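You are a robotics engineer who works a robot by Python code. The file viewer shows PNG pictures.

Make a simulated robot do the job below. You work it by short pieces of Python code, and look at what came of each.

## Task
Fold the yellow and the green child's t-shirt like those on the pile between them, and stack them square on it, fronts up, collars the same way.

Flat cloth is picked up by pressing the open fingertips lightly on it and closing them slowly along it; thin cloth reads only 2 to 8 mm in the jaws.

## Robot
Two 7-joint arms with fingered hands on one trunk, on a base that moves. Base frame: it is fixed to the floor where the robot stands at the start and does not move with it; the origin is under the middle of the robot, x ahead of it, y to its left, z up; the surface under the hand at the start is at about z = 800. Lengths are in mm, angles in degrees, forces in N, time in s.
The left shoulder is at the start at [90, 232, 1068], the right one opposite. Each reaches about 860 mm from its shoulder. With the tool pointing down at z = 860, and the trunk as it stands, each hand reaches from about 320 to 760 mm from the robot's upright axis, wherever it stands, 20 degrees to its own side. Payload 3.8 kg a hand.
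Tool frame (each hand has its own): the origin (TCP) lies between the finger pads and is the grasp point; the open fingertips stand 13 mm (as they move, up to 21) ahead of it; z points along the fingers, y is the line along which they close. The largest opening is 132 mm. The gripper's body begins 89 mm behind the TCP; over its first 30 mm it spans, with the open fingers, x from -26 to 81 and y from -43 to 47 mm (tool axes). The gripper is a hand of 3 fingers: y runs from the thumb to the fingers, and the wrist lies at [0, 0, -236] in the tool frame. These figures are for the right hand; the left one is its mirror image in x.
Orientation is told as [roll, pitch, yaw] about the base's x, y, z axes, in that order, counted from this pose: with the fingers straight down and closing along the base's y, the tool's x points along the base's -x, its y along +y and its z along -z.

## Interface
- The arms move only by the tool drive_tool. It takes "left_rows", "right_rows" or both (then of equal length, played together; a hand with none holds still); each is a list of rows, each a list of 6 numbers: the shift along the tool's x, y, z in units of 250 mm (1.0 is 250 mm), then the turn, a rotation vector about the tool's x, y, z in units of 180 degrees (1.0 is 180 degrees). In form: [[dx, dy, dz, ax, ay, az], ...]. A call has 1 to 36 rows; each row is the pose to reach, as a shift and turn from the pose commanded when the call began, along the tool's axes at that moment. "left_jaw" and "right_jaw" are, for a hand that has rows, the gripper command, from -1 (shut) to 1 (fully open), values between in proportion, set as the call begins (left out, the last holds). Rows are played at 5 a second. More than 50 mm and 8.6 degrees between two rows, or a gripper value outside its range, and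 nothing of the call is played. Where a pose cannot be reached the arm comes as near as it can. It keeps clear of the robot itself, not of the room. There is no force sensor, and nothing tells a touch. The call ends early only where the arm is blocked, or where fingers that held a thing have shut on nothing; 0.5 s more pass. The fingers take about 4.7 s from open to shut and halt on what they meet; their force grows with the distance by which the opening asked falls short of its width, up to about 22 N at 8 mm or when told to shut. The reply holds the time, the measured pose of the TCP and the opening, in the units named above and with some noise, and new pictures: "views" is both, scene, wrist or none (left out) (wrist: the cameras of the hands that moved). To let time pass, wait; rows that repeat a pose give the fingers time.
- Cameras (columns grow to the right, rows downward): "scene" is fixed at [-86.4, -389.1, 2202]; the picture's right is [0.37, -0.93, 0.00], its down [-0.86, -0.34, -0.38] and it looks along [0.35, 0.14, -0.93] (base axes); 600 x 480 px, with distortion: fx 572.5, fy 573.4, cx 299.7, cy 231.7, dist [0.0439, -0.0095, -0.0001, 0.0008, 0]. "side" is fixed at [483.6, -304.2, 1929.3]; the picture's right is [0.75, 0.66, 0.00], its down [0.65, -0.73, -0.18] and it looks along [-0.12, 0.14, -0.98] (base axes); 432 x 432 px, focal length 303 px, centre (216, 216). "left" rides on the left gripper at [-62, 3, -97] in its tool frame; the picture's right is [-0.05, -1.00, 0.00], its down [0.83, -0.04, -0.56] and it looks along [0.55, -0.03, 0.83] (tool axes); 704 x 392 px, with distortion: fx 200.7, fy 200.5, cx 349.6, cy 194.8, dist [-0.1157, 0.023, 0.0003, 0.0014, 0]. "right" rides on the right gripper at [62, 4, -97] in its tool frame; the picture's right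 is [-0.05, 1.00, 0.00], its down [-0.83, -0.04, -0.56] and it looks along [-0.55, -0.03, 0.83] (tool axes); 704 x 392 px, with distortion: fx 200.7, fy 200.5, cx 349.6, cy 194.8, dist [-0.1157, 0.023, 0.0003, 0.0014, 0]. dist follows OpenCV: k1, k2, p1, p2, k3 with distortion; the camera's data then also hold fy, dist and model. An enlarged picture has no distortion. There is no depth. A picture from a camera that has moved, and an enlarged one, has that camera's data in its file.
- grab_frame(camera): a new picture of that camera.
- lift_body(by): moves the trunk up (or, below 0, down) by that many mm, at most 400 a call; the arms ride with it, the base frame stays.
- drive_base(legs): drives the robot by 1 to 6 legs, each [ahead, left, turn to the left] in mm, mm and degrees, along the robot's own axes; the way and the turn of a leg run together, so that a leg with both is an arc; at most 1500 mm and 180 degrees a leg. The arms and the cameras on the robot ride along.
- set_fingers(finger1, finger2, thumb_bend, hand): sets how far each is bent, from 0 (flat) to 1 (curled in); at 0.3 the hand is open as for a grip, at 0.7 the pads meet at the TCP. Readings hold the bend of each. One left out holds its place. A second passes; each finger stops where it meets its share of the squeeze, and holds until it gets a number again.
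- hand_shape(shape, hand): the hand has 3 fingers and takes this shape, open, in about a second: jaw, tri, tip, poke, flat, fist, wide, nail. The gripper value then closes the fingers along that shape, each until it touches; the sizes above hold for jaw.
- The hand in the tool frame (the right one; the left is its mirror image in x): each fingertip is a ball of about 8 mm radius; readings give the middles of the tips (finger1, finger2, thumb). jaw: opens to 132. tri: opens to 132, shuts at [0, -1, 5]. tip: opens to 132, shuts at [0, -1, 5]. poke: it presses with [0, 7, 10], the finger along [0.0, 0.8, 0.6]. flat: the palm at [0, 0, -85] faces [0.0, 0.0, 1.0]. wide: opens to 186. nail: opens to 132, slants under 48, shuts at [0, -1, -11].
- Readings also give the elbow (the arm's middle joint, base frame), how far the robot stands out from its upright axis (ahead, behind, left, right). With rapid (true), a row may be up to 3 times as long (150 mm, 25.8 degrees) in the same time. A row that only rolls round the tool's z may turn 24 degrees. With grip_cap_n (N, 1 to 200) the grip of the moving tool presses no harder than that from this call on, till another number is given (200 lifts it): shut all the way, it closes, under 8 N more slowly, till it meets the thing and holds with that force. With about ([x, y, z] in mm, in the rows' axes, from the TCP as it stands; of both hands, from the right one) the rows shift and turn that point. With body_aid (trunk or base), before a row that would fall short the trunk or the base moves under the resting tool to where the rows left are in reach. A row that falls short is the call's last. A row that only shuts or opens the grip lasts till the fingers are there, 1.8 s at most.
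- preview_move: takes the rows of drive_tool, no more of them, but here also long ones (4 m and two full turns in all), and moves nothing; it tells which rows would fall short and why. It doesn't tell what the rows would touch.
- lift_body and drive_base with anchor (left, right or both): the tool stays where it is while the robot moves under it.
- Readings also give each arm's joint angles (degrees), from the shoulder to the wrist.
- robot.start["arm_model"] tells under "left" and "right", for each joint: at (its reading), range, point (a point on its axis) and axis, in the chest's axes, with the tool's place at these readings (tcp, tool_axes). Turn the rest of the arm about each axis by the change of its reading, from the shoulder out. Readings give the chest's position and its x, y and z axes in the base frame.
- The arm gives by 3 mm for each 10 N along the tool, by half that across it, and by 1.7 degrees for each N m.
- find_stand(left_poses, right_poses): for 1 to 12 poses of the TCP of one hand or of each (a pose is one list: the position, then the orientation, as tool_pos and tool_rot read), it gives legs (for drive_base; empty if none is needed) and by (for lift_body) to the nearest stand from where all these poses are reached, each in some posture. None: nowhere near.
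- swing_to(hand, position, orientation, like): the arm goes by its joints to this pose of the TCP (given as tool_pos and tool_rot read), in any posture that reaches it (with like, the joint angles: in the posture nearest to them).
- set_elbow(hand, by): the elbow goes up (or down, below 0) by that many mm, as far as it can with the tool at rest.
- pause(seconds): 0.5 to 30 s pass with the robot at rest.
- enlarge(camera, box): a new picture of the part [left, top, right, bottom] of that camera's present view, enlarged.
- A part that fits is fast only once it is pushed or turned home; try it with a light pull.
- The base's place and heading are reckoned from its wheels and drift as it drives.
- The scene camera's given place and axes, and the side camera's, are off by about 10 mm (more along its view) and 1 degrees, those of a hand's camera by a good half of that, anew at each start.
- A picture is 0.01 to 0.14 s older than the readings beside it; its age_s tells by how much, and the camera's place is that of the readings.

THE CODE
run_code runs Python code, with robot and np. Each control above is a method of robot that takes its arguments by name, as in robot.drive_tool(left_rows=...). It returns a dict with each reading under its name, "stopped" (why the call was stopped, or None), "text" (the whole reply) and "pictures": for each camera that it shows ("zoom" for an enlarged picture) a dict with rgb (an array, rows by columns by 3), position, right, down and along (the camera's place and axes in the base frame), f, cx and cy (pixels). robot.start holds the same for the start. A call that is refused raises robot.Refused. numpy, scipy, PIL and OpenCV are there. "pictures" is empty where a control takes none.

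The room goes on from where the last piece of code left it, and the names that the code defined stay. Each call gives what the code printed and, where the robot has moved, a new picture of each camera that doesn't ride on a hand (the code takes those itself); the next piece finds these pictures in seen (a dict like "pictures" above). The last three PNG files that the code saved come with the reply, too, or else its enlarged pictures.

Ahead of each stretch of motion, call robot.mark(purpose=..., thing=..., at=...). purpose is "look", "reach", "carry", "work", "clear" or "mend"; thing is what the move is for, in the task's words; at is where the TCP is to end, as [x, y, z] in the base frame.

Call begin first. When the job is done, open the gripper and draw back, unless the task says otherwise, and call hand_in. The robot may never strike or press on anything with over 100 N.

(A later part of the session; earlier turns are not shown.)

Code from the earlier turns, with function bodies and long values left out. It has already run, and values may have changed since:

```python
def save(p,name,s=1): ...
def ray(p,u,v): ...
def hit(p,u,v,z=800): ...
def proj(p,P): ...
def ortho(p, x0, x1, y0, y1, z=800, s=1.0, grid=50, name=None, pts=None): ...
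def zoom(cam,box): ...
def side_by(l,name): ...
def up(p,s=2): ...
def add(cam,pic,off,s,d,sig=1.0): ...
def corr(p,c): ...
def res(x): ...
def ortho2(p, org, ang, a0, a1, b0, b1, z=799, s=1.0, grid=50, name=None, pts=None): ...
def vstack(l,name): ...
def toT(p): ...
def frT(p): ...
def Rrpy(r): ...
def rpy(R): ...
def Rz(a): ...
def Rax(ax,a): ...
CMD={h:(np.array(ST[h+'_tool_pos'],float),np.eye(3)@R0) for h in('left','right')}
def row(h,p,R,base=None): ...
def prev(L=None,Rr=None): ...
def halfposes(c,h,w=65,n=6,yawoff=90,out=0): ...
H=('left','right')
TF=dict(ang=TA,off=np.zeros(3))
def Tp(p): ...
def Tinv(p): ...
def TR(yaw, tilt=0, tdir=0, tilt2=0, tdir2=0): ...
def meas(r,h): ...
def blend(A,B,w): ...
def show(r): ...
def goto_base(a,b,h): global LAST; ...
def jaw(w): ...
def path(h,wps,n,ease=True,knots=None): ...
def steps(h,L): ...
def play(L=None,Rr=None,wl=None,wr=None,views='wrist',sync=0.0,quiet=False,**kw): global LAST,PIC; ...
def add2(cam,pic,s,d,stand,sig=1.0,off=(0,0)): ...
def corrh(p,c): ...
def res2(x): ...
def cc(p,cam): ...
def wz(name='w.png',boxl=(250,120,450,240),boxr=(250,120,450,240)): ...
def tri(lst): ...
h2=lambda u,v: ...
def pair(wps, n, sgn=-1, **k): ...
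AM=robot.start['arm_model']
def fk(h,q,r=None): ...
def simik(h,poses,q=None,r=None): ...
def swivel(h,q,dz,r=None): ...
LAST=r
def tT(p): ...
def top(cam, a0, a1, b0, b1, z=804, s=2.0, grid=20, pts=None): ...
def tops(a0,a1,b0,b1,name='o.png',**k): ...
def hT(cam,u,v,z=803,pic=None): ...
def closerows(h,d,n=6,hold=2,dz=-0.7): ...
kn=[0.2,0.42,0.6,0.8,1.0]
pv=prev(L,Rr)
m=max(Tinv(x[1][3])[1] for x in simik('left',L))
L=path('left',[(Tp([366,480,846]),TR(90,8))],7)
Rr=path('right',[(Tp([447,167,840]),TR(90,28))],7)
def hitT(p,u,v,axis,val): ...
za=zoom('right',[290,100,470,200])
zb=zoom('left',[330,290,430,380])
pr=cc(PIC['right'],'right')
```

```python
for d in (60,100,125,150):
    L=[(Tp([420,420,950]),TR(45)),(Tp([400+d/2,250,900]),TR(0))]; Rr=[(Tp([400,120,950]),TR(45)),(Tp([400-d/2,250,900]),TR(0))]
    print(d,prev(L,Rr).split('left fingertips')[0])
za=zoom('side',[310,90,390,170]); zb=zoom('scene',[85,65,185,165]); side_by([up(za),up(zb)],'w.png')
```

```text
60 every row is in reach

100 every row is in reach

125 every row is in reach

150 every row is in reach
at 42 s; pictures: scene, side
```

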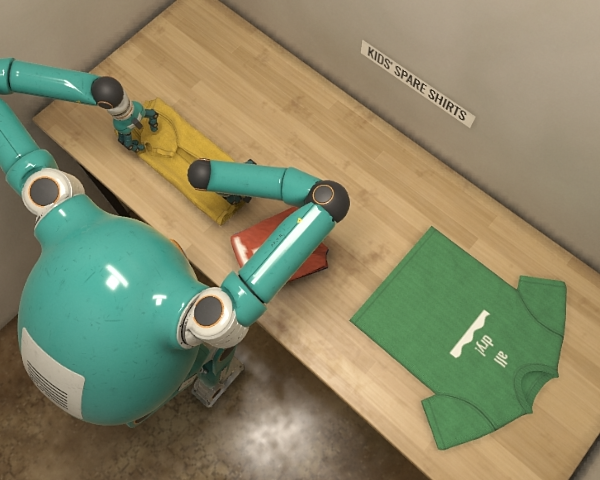

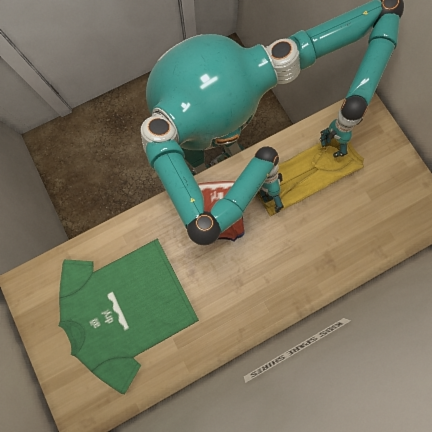

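View /workdir/runs/start0/w.png

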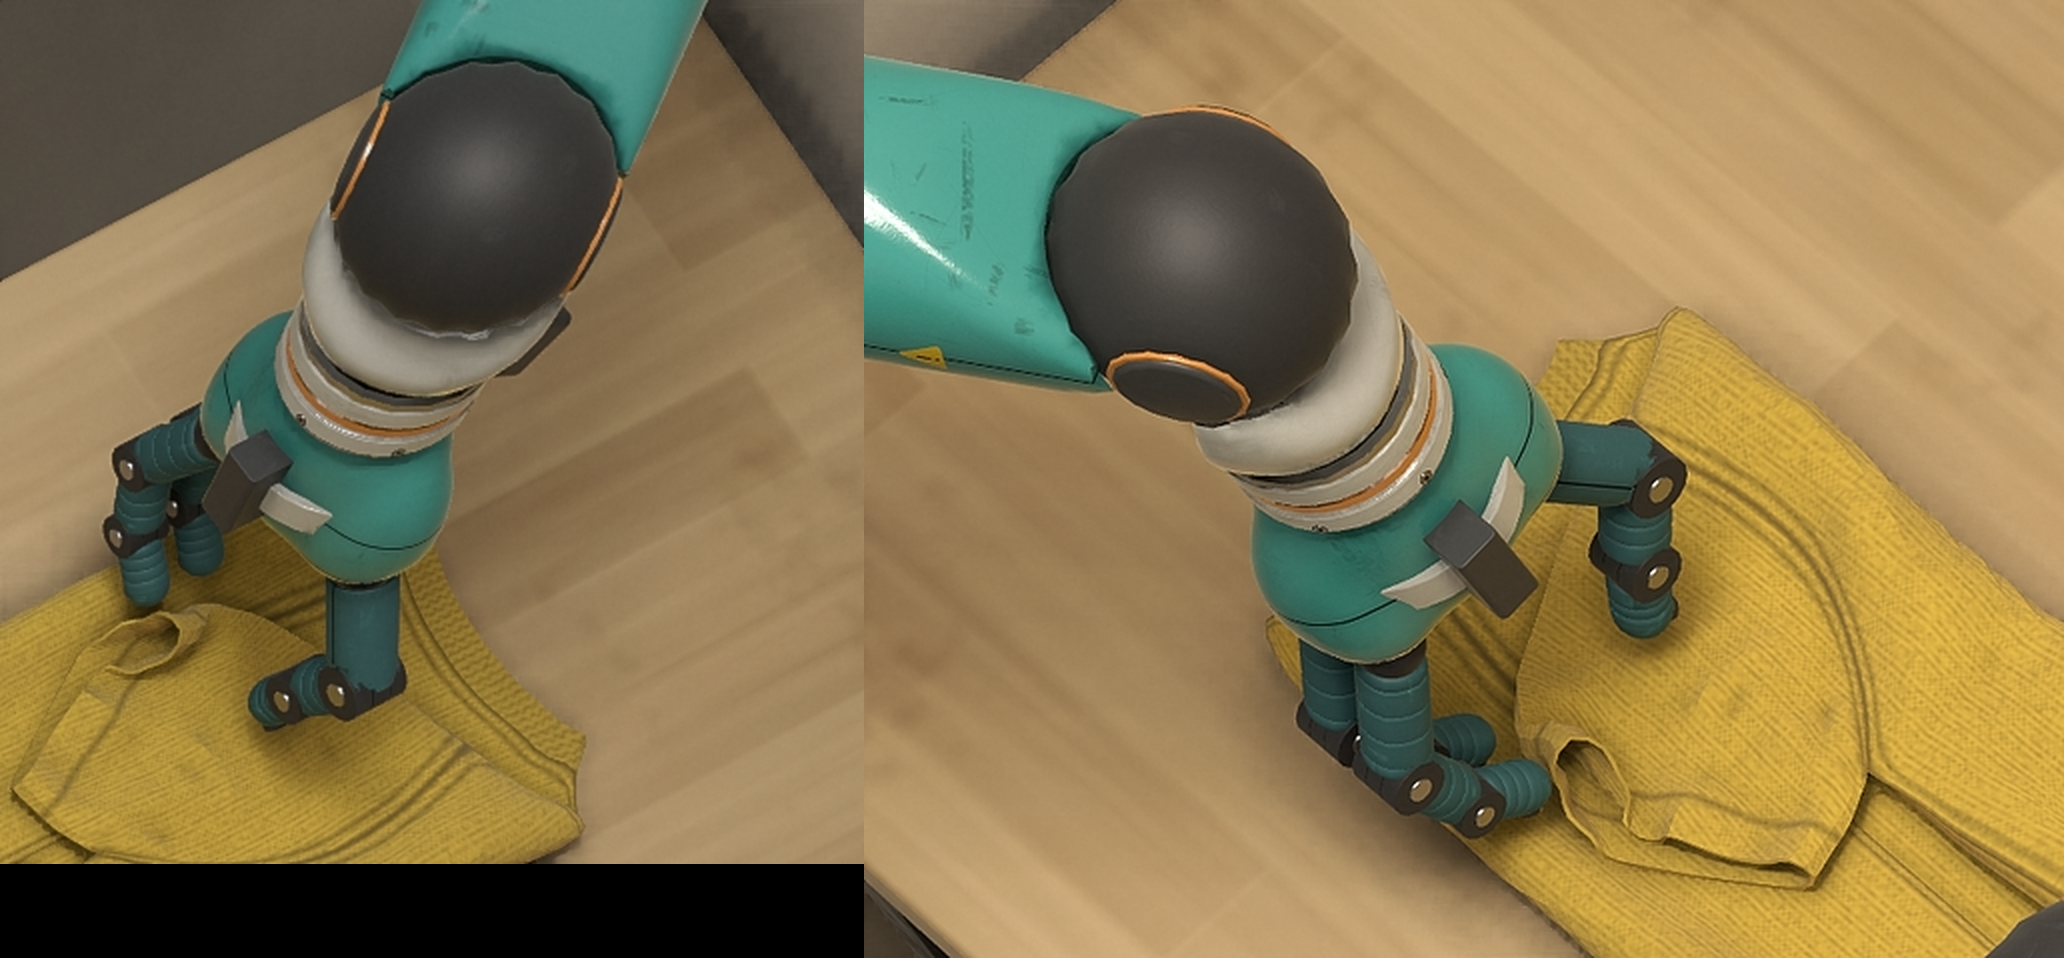

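```python
pl,Rl=meas(LAST,'left')
for nm,a_,b_ in [('boxc',(247,482),(1480,560)),('top',(261,458),(1456,533)),('low',(214,520),(1521,598)),('wrist',(477,197),(1203,265))]:
    X,e=tri([(cc(za,'side'),*h2(*a_)),(cc(zb,'scene'),*h2(b_[0]-864,b_[1]))]); print(nm,Rl.T@(X-pl),e)
print('wrist r',155/2/zb['f']*np.linalg.norm(X-cc(zb,'scene')['position']))
def body(h,q,r):
    p,R,pts,axs=fk(h,q,r); s=1 if h=='right' else -1
    t=lambda v:p+R@np.array(v,float)
    mid=pts[3]*0.6+pts[5]*0.4
    return [(pts[1],pts[3],58),(pts[3],mid,58),(mid,pts[5],46),(pts[5],t([0,0,-150]),43),(t([0,-25,-115]),t([0,25,-115]),32),(t([s*65,0,-105]),t([s*40,0,-120]),20),(t([-s*45,0,-135]),t([-s*45,0,-105]),16),(t([0,0,-90]),t([0,0,0]),28)]
def segd(a,b,c,d):
    u=np.linspace(0,1,12)[:,None]; A=a+(b-a)*u; B=c+(d-c)*u
    return np.sqrt(((A[:,None]-B[None])**2).sum(-1)).min()
def clear2(ql,qr,r):
    best=(1e9,)
    for i,(a,b,ra) in enumerate(body('left',ql,r)):
        for j,(c,d,rb) in enumerate(body('right',qr,r)):
            best=min(best,(round(segd(a,b,c,d)-ra-rb),i,j))
    return best
def stand(a,b,h,r=None):
    r=r or LAST; x,y,hd=r['robot x, y, heading']; M=Rz(h+TF['ang']-hd); o=Tp([a,b,0])
    r2=dict(r); r2['chest position']=M@(np.array(r['chest position'])-[x,y,0])+o; r2['chest axes']=(M@np.array(r['chest axes']).T).T; r2['robot x, y, heading']=[o[0],o[1],h+TF['ang']]
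    return r2
def dense(p0,wps,n=6):
    out=[]
    for p1 in wps:
        for t in np.arange(1,n+1)/n: out.append(blend(p0,p1,t))
        p0=p1
    return out
def check(wl,wr,r=None,n=6,verbose=True):
    r=r or LAST; o={}
    for h,w in(('left',wl),('right',wr)): o[h]=simik(h,dense(fk(h,r[h+'_joint angles'],r)[:2],w,n),None,r)
    pc=np.array(r['chest position'])
    for k in range(len(wl)):
        sl=slice(k*n,(k+1)*n); s=''
        for h in H:
            X=o[h][sl]; lim=np.array(AM[h]['range'])
            viol=sorted({int(j)+1 for x in X for j in np.where((x[0]<lim[:,0])|(x[0]>lim[:,1]))[0]})
            ch=min(segd(x[1][3],x[1][5],pc,pc) for x in X)
            eb=[Tinv(x[1][3])[1] for x in X]
            s+=f" {h[0]}: q={np.round(X[-1][0]).astype(int).tolist()} viol{viol} err{max(x[2] for x in X)*300:.0f} elb_b={(max if h=='left' else min)(eb):.0f} chest={ch:.0f} |"
        print(k,min(clear2(a[0],b[0],r) for a,b in zip(o['left'][sl],o['right'][sl])),s)
    return o
def two(ca,cb,z,hd,w=62,out=0,tilt=0):
    # hd: heading of the thumbs; the hands stand side by side across it
    l=np.array([-np.sin(np.radians(hd)),np.cos(np.radians(hd)),0]); c=np.array([ca,cb,z],float)
    return (Tp(c+w*l),TR(hd+90,out,hd-90,tilt,hd)),(Tp(c-w*l),TR(hd+90,out,hd+90,tilt,hd))
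seq=[two(398,175,900,-90,out=7),two(398,175,816,-90,out=7),two(398,240,1030,-90,out=10),two(398,460,840,-90,out=10),two(398,280,880,-90,out=7),two(398,280,820,-90,out=7),two(398,280,1090,-90,out=10)]
for st in [(-40,190,0),(-40,230,-12),(-60,270,-25)]:
    print(st); check([(Tp([450,420,920]),TR(45))]+[s[0] for s in seq],[(Tp([330,120,920]),TR(45))]+[s[1] for s in seq],stand(*st))
```

```text
boxc [  33.3    1.1 -117.9] [[0.4, -0.6], [0.5, 0.3]]
top [  32.5    1.  -131.8] [[1.2, -1.3], [1.4, 1.0]]
low [  40.8    0.5 -103.3] [[0.8, -1.0], [1.0, 0.6]]
wrist [  -1.     0.4 -236.4] [[-0.5, 0.2], [-0.6, -0.6]]
wrist r 40.92393906329326
(-40, 190, 0)
0 (187, 6, 6)  l: q=[137, 80, -98, 109, -70, 83, 9] viol[] err0 elb_b=717 chest=445 | r: q=[125, 58, -70, 126, 107, -92, -38] viol[] err0 elb_b=-178 chest=287 |
1 (28, 6, 6)  l: q=[134, 38, -90, 82, -64, 86, -21] viol[] err0 elb_b=619 chest=442 | r: q=[130, 48, -77, 124, 99, -87, 15] viol[] err0 elb_b=-171 chest=314 |
2 (28, 6, 6)  l: q=[127, 36, -94, 83, -69, 78, -20] viol[] err0 elb_b=444 chest=439 | r: q=[122, 45, -84, 126, 86, -82, 18] viol[] err0 elb_b=-119 chest=303 |
3 (30, 6, 6)  l: q=[143, 47, -86, 76, -55, 102, -28] viol[] err0 elb_b=482 chest=444 | r: q=[144, 38, -69, 106, 110, -97, 12] viol[] err0 elb_b=-105 chest=302 |
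4 (32, 1, 2)  l: q=[122, 77, -94, 98, -71, 85, -46] viol[] err0 elb_b=647 chest=481 | r: q=[137, -5, -84, 63, 95, -83, 7] viol[] err0 elb_b=-18 chest=297 |
5 (28, 6, 6)  l: q=[129, 55, -91, 95, -68, 85, -25] viol[] err0 elb_b=633 chest=472 | r: q=[134, 29, -81, 107, 97, -84, 17] viol[] err0 elb_b=-12 chest=313 |
6 (28, 6, 6)  l: q=[124, 53, -93, 96, -72, 79, -24] viol[] err0 elb_b=537 chest=470 | r: q=[129, 27, -86, 108, 91, -80, 19] viol[] err0 elb_b=-11 chest=315 |
7 (30, 6, 6)  l: q=[147, 51, -84, 71, -54, 111, -32] viol[] err0 elb_b=537 chest=472 | r: q=[152, 32, -69, 91, 114, -102, 6] viol[] err0 elb_b=-16 chest=317 |
(-40, 230, -12)
0 (191, 6, 6)  l: q=[138, 94, -99, 119, -71, 85, 18] viol[] err0 elb_b=714 chest=445 | r: q=[126, 50, -71, 118, 106, -92, -50] viol[] err0 elb_b=-173 chest=290 |
1 (28, 6, 6)  l: q=[134, 50, -92, 91, -64, 84, -12] viol[] err0 elb_b=645 chest=463 | r: q=[130, 42, -77, 118, 98, -86, 4] viol[] err0 elb_b=-167 chest=318 |
2 (28, 6, 6)  l: q=[127, 48, -96, 93, -70, 75, -11] viol[] err0 elb_b=459 chest=459 | r: q=[123, 39, -84, 120, 86, -81, 7] viol[] err0 elb_b=-123 chest=307 |
3 (30, 6, 6)  l: q=[143, 60, -88, 87, -54, 100, -19] viol[] err0 elb_b=507 chest=463 | r: q=[145, 33, -68, 102, 109, -96, 2] viol[] err0 elb_b=-111 chest=305 |
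4 (32, 0, 2)  l: q=[122, 92, -98, 110, -71, 82, -38] viol[] err0 elb_b=675 chest=499 | r: q=[140, -11, -82, 63, 95, -81, 1] viol[] err0 elb_b=-21 chest=271 |
5 (28, 6, 6)  l: q=[130, 67, -93, 105, -67, 82, -16] viol[] err0 elb_b=661 chest=481 | r: q=[135, 23, -81, 104, 98, -82, 8] viol[] err0 elb_b=-17 chest=288 |
6 (28, 6, 6)  l: q=[124, 65, -96, 106, -73, 76, -16] viol[] err0 elb_b=556 chest=479 | r: q=[130, 21, -86, 104, 91, -78, 10] viol[] err0 elb_b=-16 chest=306 |
7 (30, 6, 6)  l: q=[147, 63, -86, 83, -52, 109, -22] viol[] err0 elb_b=556 chest=482 | r: q=[153, 27, -68, 87, 114, -100, -3] viol[] err0 elb_b=-19 chest=309 |
(-60, 270, -25)
0 (192, 6, 6)  l: q=[139, 108, -99, 124, -73, 89, 23] viol[] err0 elb_b=690 chest=447 | r: q=[127, 40, -72, 104, 104, -93, -67] viol[] err0 elb_b=-155 chest=295 |
1 (28, 6, 6)  l: q=[133, 63, -95, 96, -64, 83, -8] viol[] err0 elb_b=656 chest=492 | r: q=[131, 33, -77, 106, 97, -86, -13] viol[] err0 elb_b=-141 chest=344 |
2 (28, 6, 6)  l: q=[126, 60, -98, 97, -70, 74, -7] viol[] err0 elb_b=465 chest=489 | r: q=[124, 30, -84, 108, 88, -80, -10] viol[] err0 elb_b=-109 chest=335 |
3 (30, 6, 6)  l: q=[143, 72, -91, 92, -54, 100, -14] viol[] err0 elb_b=516 chest=492 | r: q=[145, 25, -68, 92, 107, -95, -14] viol[] err0 elb_b=-99 chest=332 |
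4 (22, 0, 2)  l: q=[124, 107, -102, 116, -71, 82, -35] viol[] err0 elb_b=687 chest=520 | r: q=[142, -18, -80, 56, 96, -80, -11] viol[] err0 elb_b=-10 chest=242 |
5 (28, 6, 6)  l: q=[131, 80, -97, 110, -67, 81, -12] viol[] err0 elb_b=672 chest=502 | r: q=[136, 16, -80, 94, 98, -82, -7] viol[] err0 elb_b=-9 chest=265 |
6 (28, 6, 6)  l: q=[125, 78, -100, 111, -73, 74, -12] viol[] err0 elb_b=563 chest=500 | r: q=[131, 13, -85, 95, 92, -77, -5] viol[] err0 elb_b=-9 chest=314 |
7 (30, 6, 6)  l: q=[149, 76, -89, 88, -52, 110, -16] viol[] err0 elb_b=563 chest=503 | r: q=[153, 19, -67, 78, 112, -99, -17] viol[] err0 elb_b=-10 chest=316 |
at 42 s; pictures: none, as the robot has not moved
```

```python
robot.mark(purpose='work',thing='yellow t-shirt',at=Tp([390,168,830]).tolist())
Rr=path('right',[(Tp([453,170,837]),TR(90,8)),(Tp([448,172,830.5]),TR(90,-8)),(Tp([420,172,830.5]),TR(90,-12)),(Tp([392,172,830]),TR(90,-12)),(Tp([384,168,862]),TR(86,-8)),(Tp([386,150,900]),TR(62,0))],24,ease=False,knots=[0.17,0.33,0.5,0.66,0.8,1])
L=path('left',[(Tp([372,474,885]),TR(88,6)),(Tp([440,410,915]),TR(55,0)),(Tp([490,330,915]),TR(15,0))],24)
print(steps('left',L),steps('right',Rr)); pv=prev(L,Rr); print(pv)
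ol,orr=simik('left',L),simik('right',Rr); print(min(clear2(a[0],b[0],LAST) for a,b in zip(ol,orr)),max(Tinv(x[1][3])[1] for x in ol))
r=play(L,Rr)
vstack([up(PIC['left']),up(PIC['right'])],'w2.png')
tops(260,620,100,640)
```

```text
(np.float64(18.0), np.float64(5.5)) (np.float64(12.1), np.float64(5.3))
every row is in reach
left fingertips at the last pose, as now bent (base frame): [[585.0, 173.0, 910.0], [561.0, 175.0, 910.0], [568.0, 113.0, 911.0]]
right fingertips at the last pose, as now bent (base frame): [[383.0, 26.0, 896.0], [401.0, 42.0, 896.0], [433.0, -11.0, 897.0]]
(91, 6, 6) 687.538438767231
t 47.4 stopped None | base T [ 14.5 138.5] 5.1 chest [100.7, 112.9, 1051.5] trunk [-352.0, 129.0] out [580.0, 280.0, 470.0, 370.0]
  left T [490.6 328.7 914.8] err [ 0.6 -1.3 -0.2] [0.3 0.1 0.5] w 43.9 elbowT [ 314.9  566.4 1189.1] q [138, 67, -98, 106, -69, 81, -16]
     tips [[-12.0, 29.8, 5.2], [12.4, 30.0, 4.9], [-0.5, -31.1, 4.2]] [0.57, 0.57, 0.57]
  right T [386.5 150.9 901. ] err [0.5 0.9 1. ] [ 0.1  0.1 -0.1] w 44.3 elbowT [ 433.7 -145.1 1146. ] q [128, 49, -76, 120, 105, -87, -47]
     tips [[11.3, 30.1, 4.8], [-12.3, 30.2, 5.1], [-0.1, -31.2, 3.8]] [0.57, 0.57, 0.57]
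at 47 s; pictures: scene, side, w2.png
```

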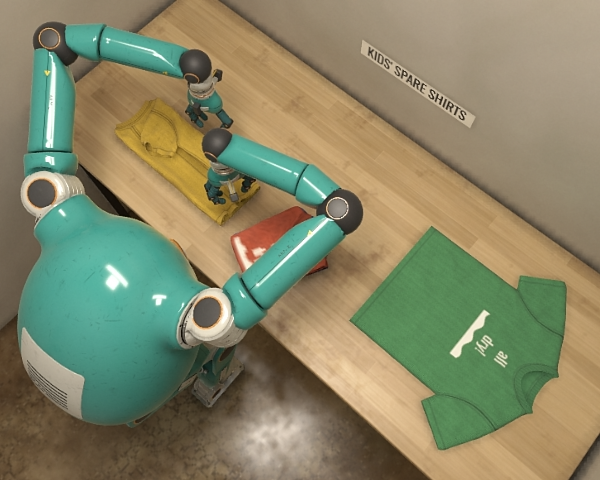

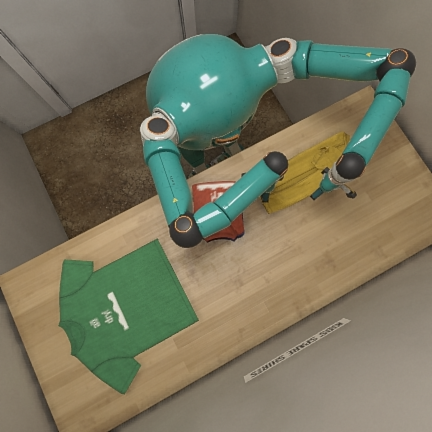

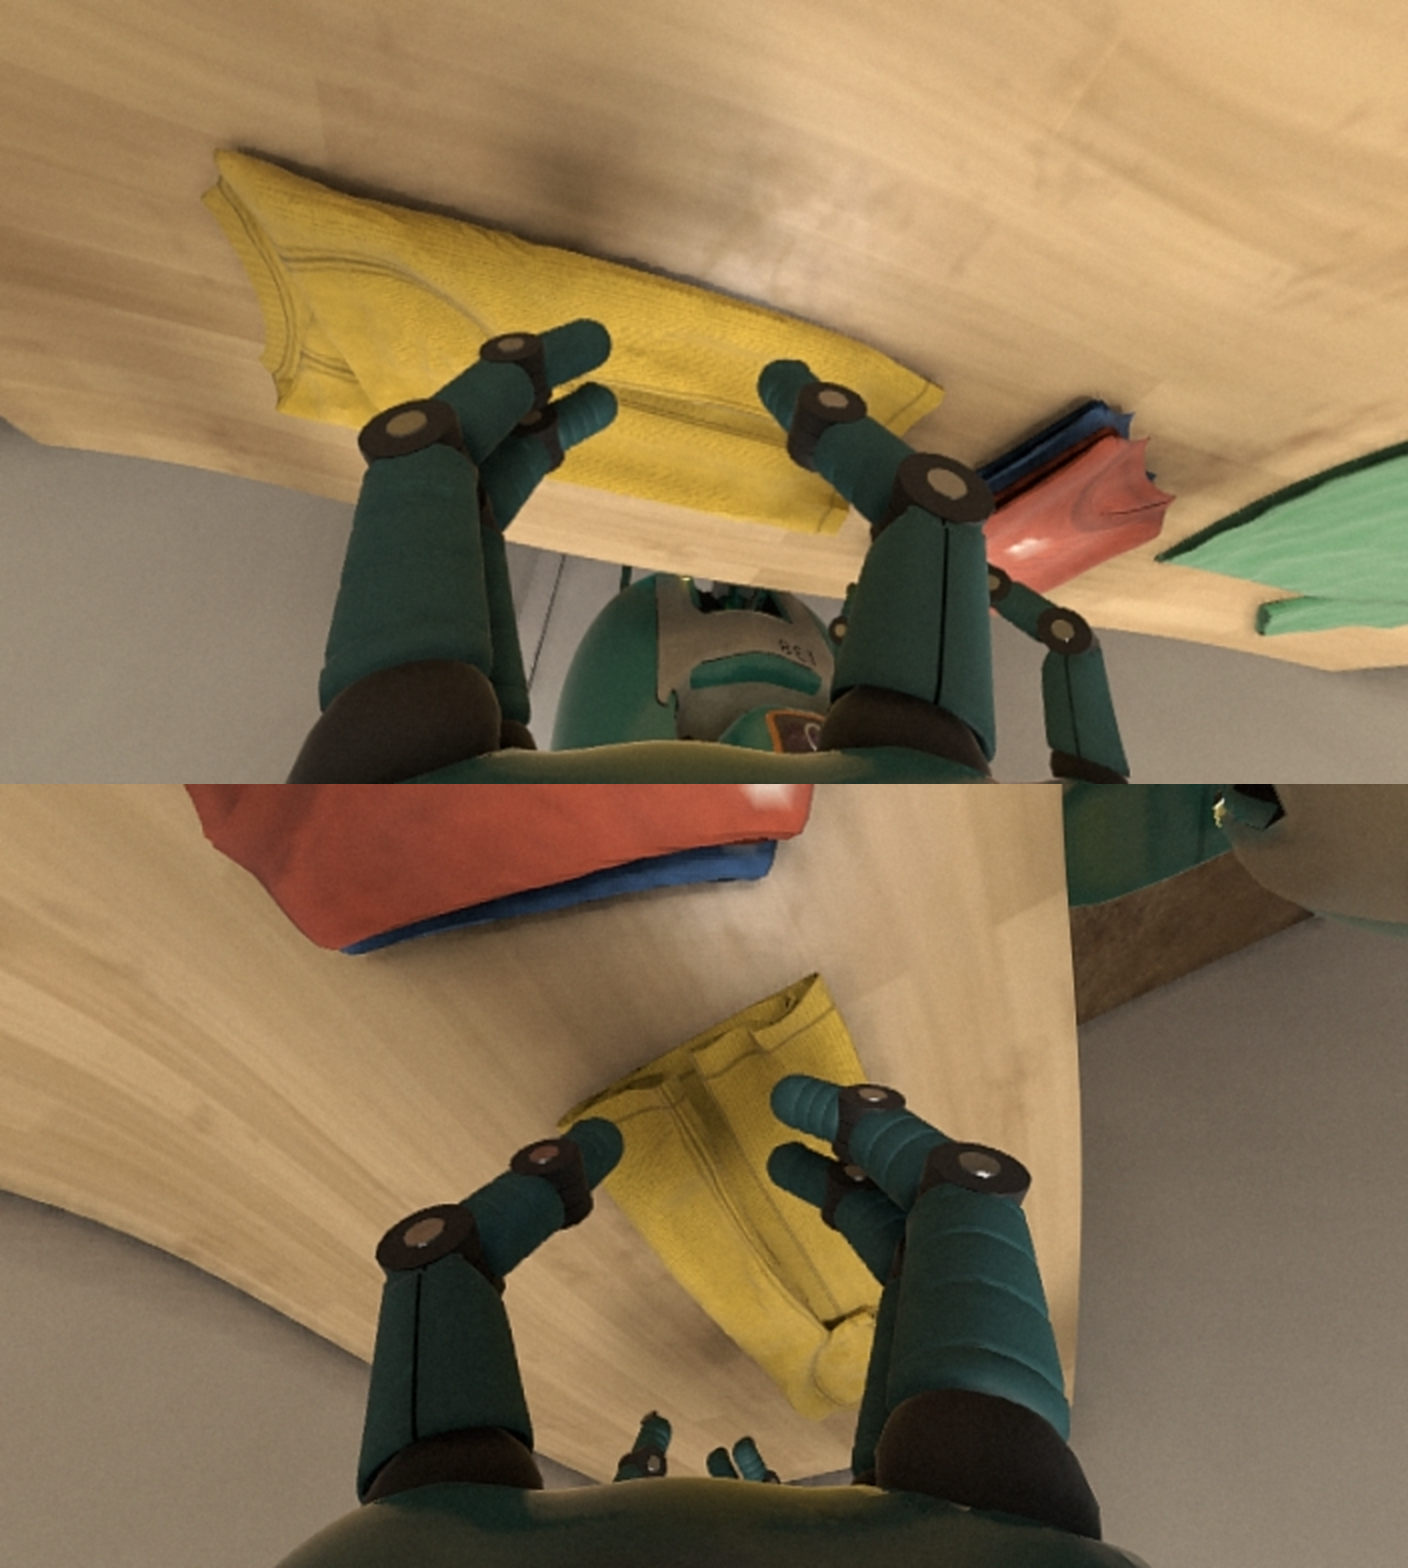

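View /workdir/runs/start0/o.png

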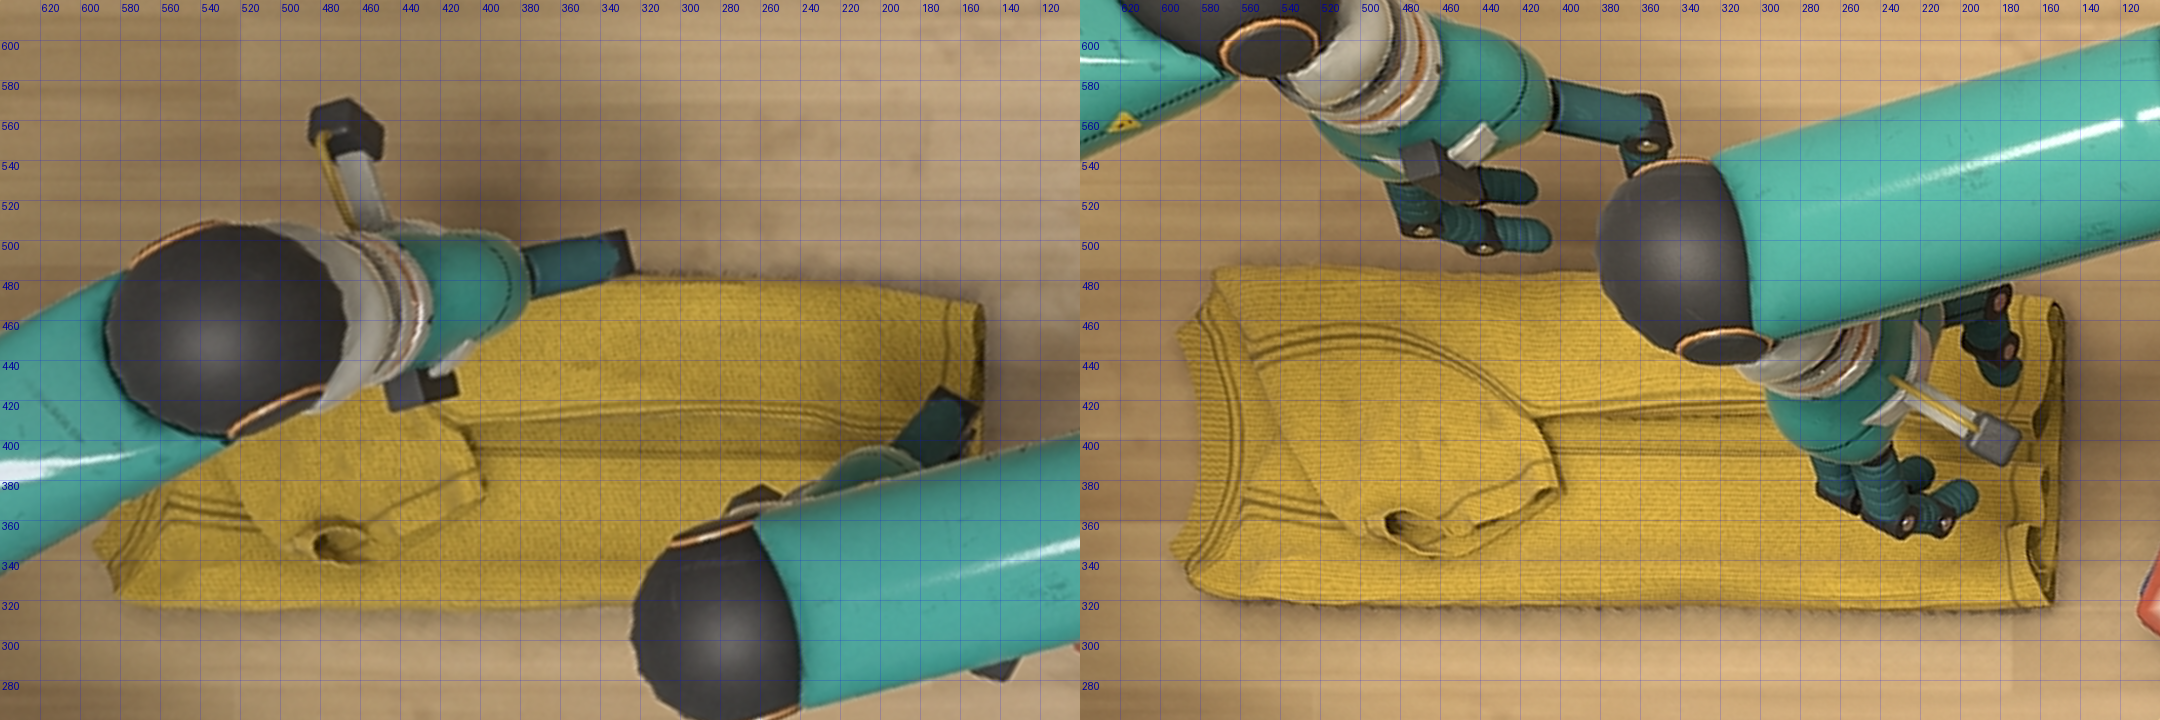

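```python
robot.mark(purpose='reach',thing='yellow t-shirt',at=Tp([450,184,820]).tolist())
r=goto_base(-40,190,-2)
for h in H: CMD[h]=(meas(LAST,h)[0],CMD[h][1])
gl=(Tp([450,184,858]),TR(0,3,180)); gr=(Tp([335,189,858]),TR(0,3,0))
L=path('left',[(Tp([458,240,900]),TR(3,2,180)),gl],12); Rr=path('right',[gr],12)
print(steps('left',L),steps('right',Rr)); pv=prev(L,Rr); print(pv)
ol,orr=simik('left',L),simik('right',Rr); cl=[clear2(a[0],b[0],LAST) for a,b in zip(ol,orr)]; print(cl,max(Tinv(x[1][3])[1] for x in ol))
```

```text
t 48.9 stopped None | base T [-38.8 190. ] -1.7 chest [65.7, 173.7, 1051.6] trunk [-352.0, 129.0] out [580.0, 280.0, 470.0, 370.0]
  left T [457.1 319.1 914.8] err [ 0.5 -2.4 -0.1] [ 0.1 -0.   0. ] w 43.9 elbowT [ 312.5  576.3 1189.9] q [138, 67, -98, 106, -69, 81, -16]
     tips [[-12.0, 29.8, 5.2], [12.4, 30.0, 4.9], [-0.5, -31.1, 4.2]] [0.57, 0.57, 0.57]
  right T [331.3 155.6 901.5] err [-0.1 -0.9  0.7] [ 0.1  0.1 -0.2] w 44.3 elbowT [ 342.1 -144.1 1146. ] q [128, 49, -76, 120, 106, -87, -48]
     tips [[11.3, 30.1, 4.8], [-12.3, 30.2, 5.1], [-0.1, -31.2, 3.8]] [0.57, 0.57, 0.57]
(np.float64(18.9), np.float64(1.4)) (np.float64(7.2), np.float64(7.2))
every row is in reach
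left fingertips at the last pose, as now bent (base frame): [[505.0, 46.0, 852.0], [482.0, 54.0, 853.0], [473.0, -8.0, 853.0]]
right fingertips at the last pose, as now bent (base frame): [[376.0, 97.0, 852.0], [399.0, 89.0, 853.0], [366.0, 35.0, 854.0]]
[(92, 4, 6), (86, 4, 6), (78, 4, 6), (65, 6, 6), (50, 6, 6), (36, 6, 6), (24, 6, 6), (15, 6, 6), (9, 6, 6), (6, 6, 6), (5, 6, 6), (4, 6, 6)] 572.4041044122511
at 49 s; pictures: scene, side
```

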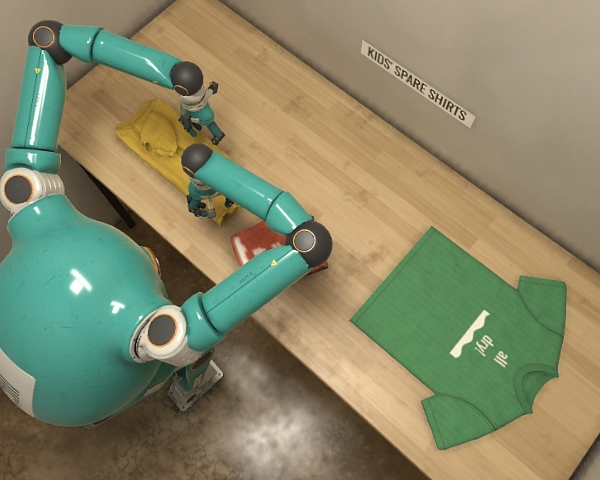

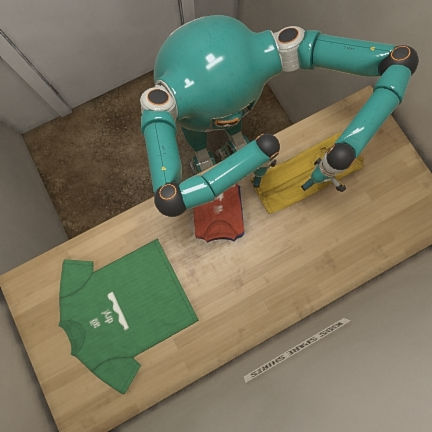

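```python
def body(h,q,r):
    p,R,pts,axs=fk(h,q,r); s=1 if h=='right' else -1
    t=lambda v:p+R@np.array(v,float)
    mid=pts[3]*0.6+pts[5]*0.4
    return [(pts[1],pts[3],58),(pts[3],mid,58),(mid,pts[5],46),(pts[5],t([0,0,-150]),43),(t([0,-25,-115]),t([0,25,-115]),32),(t([s*65,0,-105]),t([s*40,0,-120]),20),(t([-s*33,0,-132]),t([-s*40,0,-103]),13),(t([0,0,-90]),t([0,0,0]),28)]
gl=(Tp([450,184,858]),TR(0,4,180)); gr=(Tp([335,189,858]),TR(0,4,0))
L=path('left',[(Tp([458,240,900]),TR(3,3,180)),gl],12); Rr=path('right',[gr],12)
r=play(L,Rr,42,42)
vstack([up(PIC['left']),up(PIC['right'])],'w2.png')
```

```text
t 51.5 stopped None | base T [-39.1 190.2] -1.7 chest [65.7, 173.6, 1051.9] trunk [-352.0, 129.0] out [580.0, 280.0, 350.0, 340.0]
  left T [450.2 183.8 857. ] err [ 0.2 -0.2 -1. ] [ 0.3 -0.2  0.2] w 42.1 elbowT [ 367.1  456.7 1158.1] q [133, 43, -96, 93, -68, 77, -15]
     tips [[-12.7, 29.4, 4.6], [11.7, 29.2, 4.8], [0.2, -29.9, 4.5]] [0.57, 0.57, 0.57]
  right T [335.4 188.6 857.6] err [ 0.4 -0.4 -0.4] [ 0.1  0.4 -0.1] w 41.8 elbowT [ 352.7 -105.1 1141.9] q [130, 42, -84, 119, 98, -80, 13]
     tips [[12.6, 29.7, 4.9], [-11.6, 28.7, 4.7], [0.3, -30.2, 4.2]] [0.57, 0.57, 0.58]
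at 52 s; pictures: scene, side, w2.png
```

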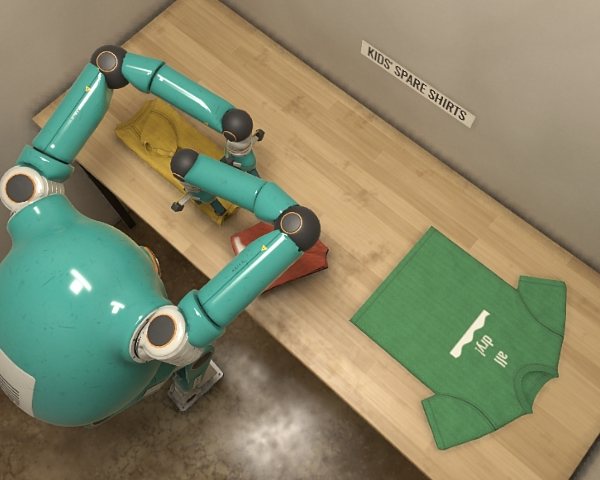

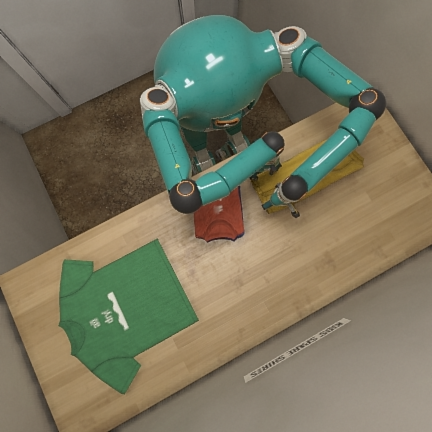

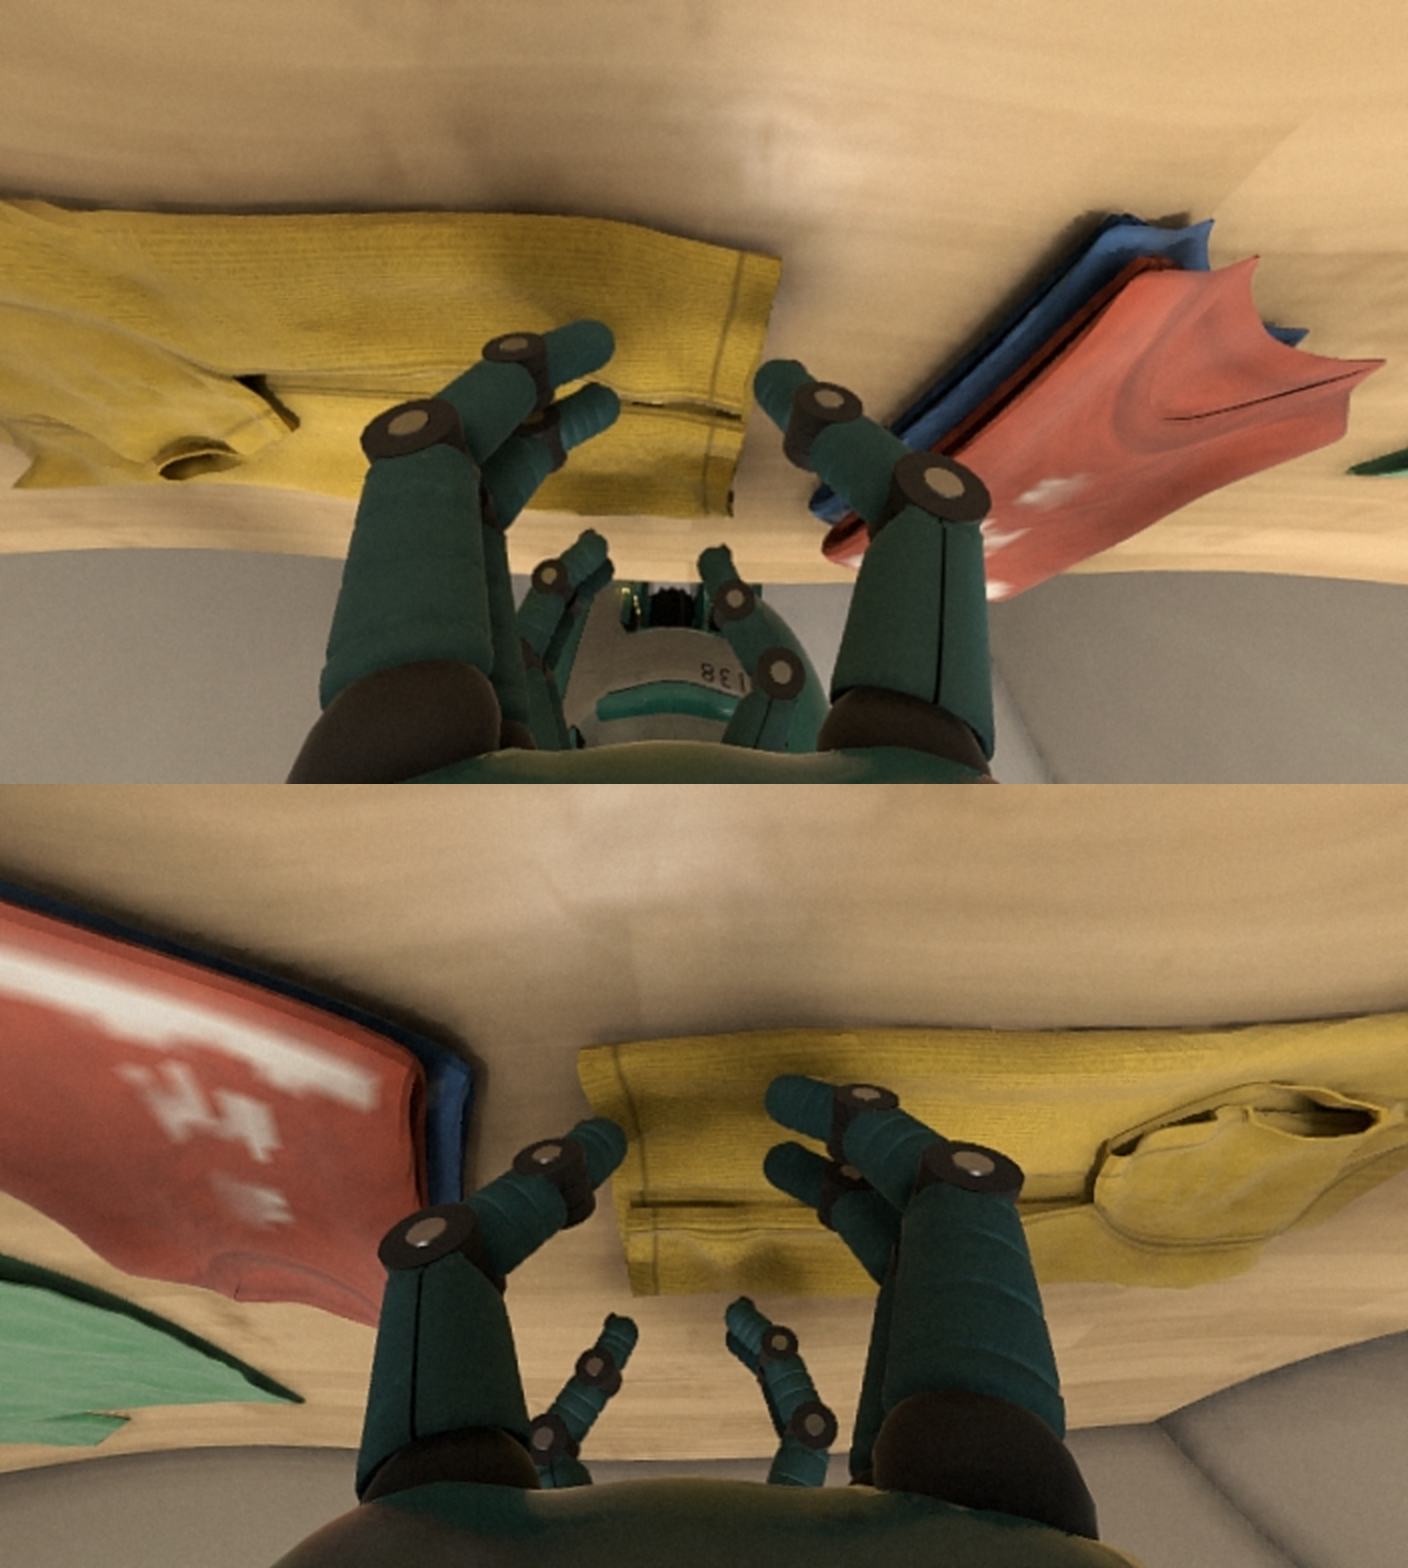

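```python
print('L far corner',hT('left',781,260,806),'edge',hT('left',600,220,808),'near corner',hT('left',733,516,808))
print('R near corner',hT('right',578,1050-784,808),'edge',hT('right',780,1032-784,810),'far corner',hT('right',631,1293-784,806))
for nm,l_,r_ in [('far',(781,260),(631,1293-784)),('near',(733,516),(578,1050-784))]:
    X,e=tri([(cc(PIC['left'],'left'),*h2(*l_)),(cc(PIC['right'],'right'),*h2(*r_))]); print(nm,Tinv(X),e)
print('red collar tips',hT('left',1257,257,828),hT('left',1384,361,828))
```

```text
L far corner [471.7 148.8 806. ] edge [484.  214.8 808. ] near corner [312.7 150.9 808. ]
R near corner [321.4 144.5 808. ] edge [318.2 220.3 810. ] far corner [477.6 140.  806. ]
far [472.1 145.4 809.1] [[5.4, 1.2], [3.3, -0.6]]
near [319.3 149.2 813.4] [[2.3, 0.7], [3.9, -0.5]]
red collar tips [494.5 -15.5 828. ] [ 454.7 -106.5  828. ]
at 52 s; pictures: none, as the robot has not moved
```

```python
for h in H: CMD[h]=(meas(LAST,h)[0],CMD[h][1])
L=path('left',[(Tp([452,184,815.5]),TR(0,4,180,0.6,90))],6); Rr=path('right',[(Tp([339,184,816]),TR(0,4,0,0.6,90))],6)
r=play(L,Rr)
a,b=wz()
```

```text
t 53.2 stopped None | base T [-39.1 190.2] -1.7 chest [65.2, 173.9, 1052.1] trunk [-352.0, 129.0] out [590.0, 280.0, 340.0, 340.0]
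  left T [451.8 184.  817.6] err [-0.2 -0.   2.1] [0.2 0.  0.2] w 42.1 elbowT [ 374.   451.8 1136. ] q [130, 42, -98, 92, -71, 74, -15]
     tips [[-12.7, 29.4, 4.6], [11.7, 29.2, 4.8], [0.2, -29.9, 4.5]] [0.57, 0.57, 0.57]
  right T [338.2 184.9 817.8] err [-0.8  0.9  1.8] [-0.2  0.2  0. ] w 42.1 elbowT [ 358.3 -106.3 1117. ] q [125, 41, -87, 120, 91, -78, 14]
     tips [[12.6, 29.7, 4.9], [-11.6, 28.7, 4.7], [0.0, -29.2, 4.1]] [0.57, 0.57, 0.57]
at 53 s; pictures: scene, side, w.png
```

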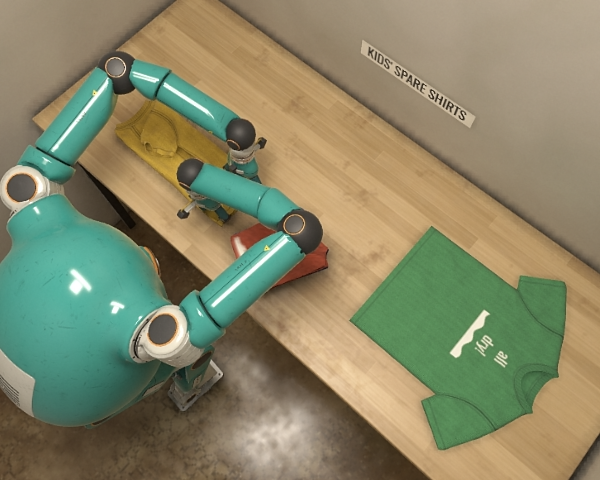

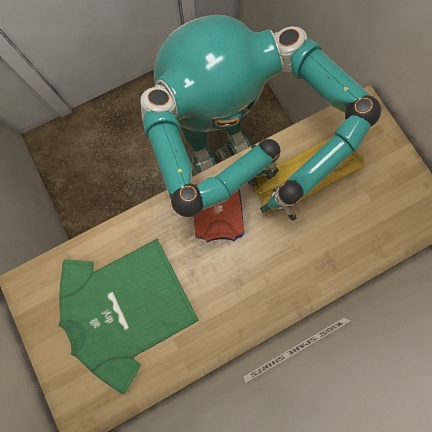

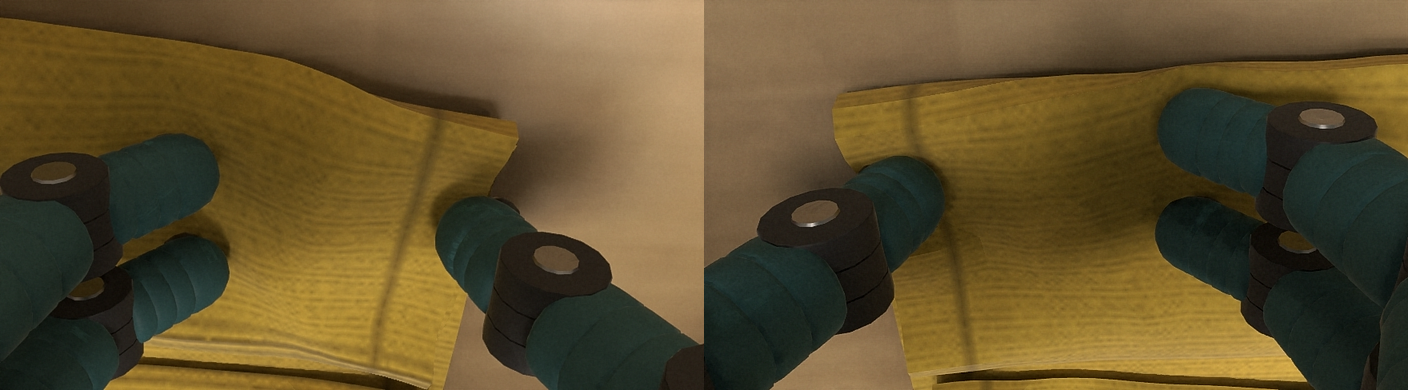

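```python
robot.mark(purpose='work',thing='yellow t-shirt',at=Tp([455,455,845]).tolist())
r=play(closerows('left',(0,0),7,2,-1.0),closerows('right',(0,0),7,2,-1.0),0,0)
a,b=wz()
vstack([up(PIC['left']),up(PIC['right'])],'w2.png')
```

```text
t 55.5 stopped None | base T [-39.1 190.2] -1.7 chest [64.9, 174.2, 1051.8] trunk [-352.0, 129.0] out [590.0, 280.0, 340.0, 340.0]
  left T [452.  184.5 818.4] err [-0.   0.5  3.9] [ 0.2 -0.1  0.2] w 3.2 elbowT [ 374.   451.8 1136. ] q [130, 42, -98, 92, -71, 74, -15]
     tips [[-11.8, 10.5, 6.7], [12.9, 10.5, 6.8], [0.1, -13.3, 6.0]] [0.68, 0.69, 0.68]
  right T [338.  185.8 818.3] err [-1.   1.8  3.3] [-0.1  0.   0. ] w 2.5 elbowT [ 358.3 -106.3 1117. ] q [125, 41, -87, 120, 91, -78, 14]
     tips [[11.6, 6.6, 6.1], [-12.0, 3.7, 7.3], [0.3, -17.6, 3.8]] [0.7, 0.71, 0.65]
at 56 s; pictures: scene, side, w.png, w2.png
```

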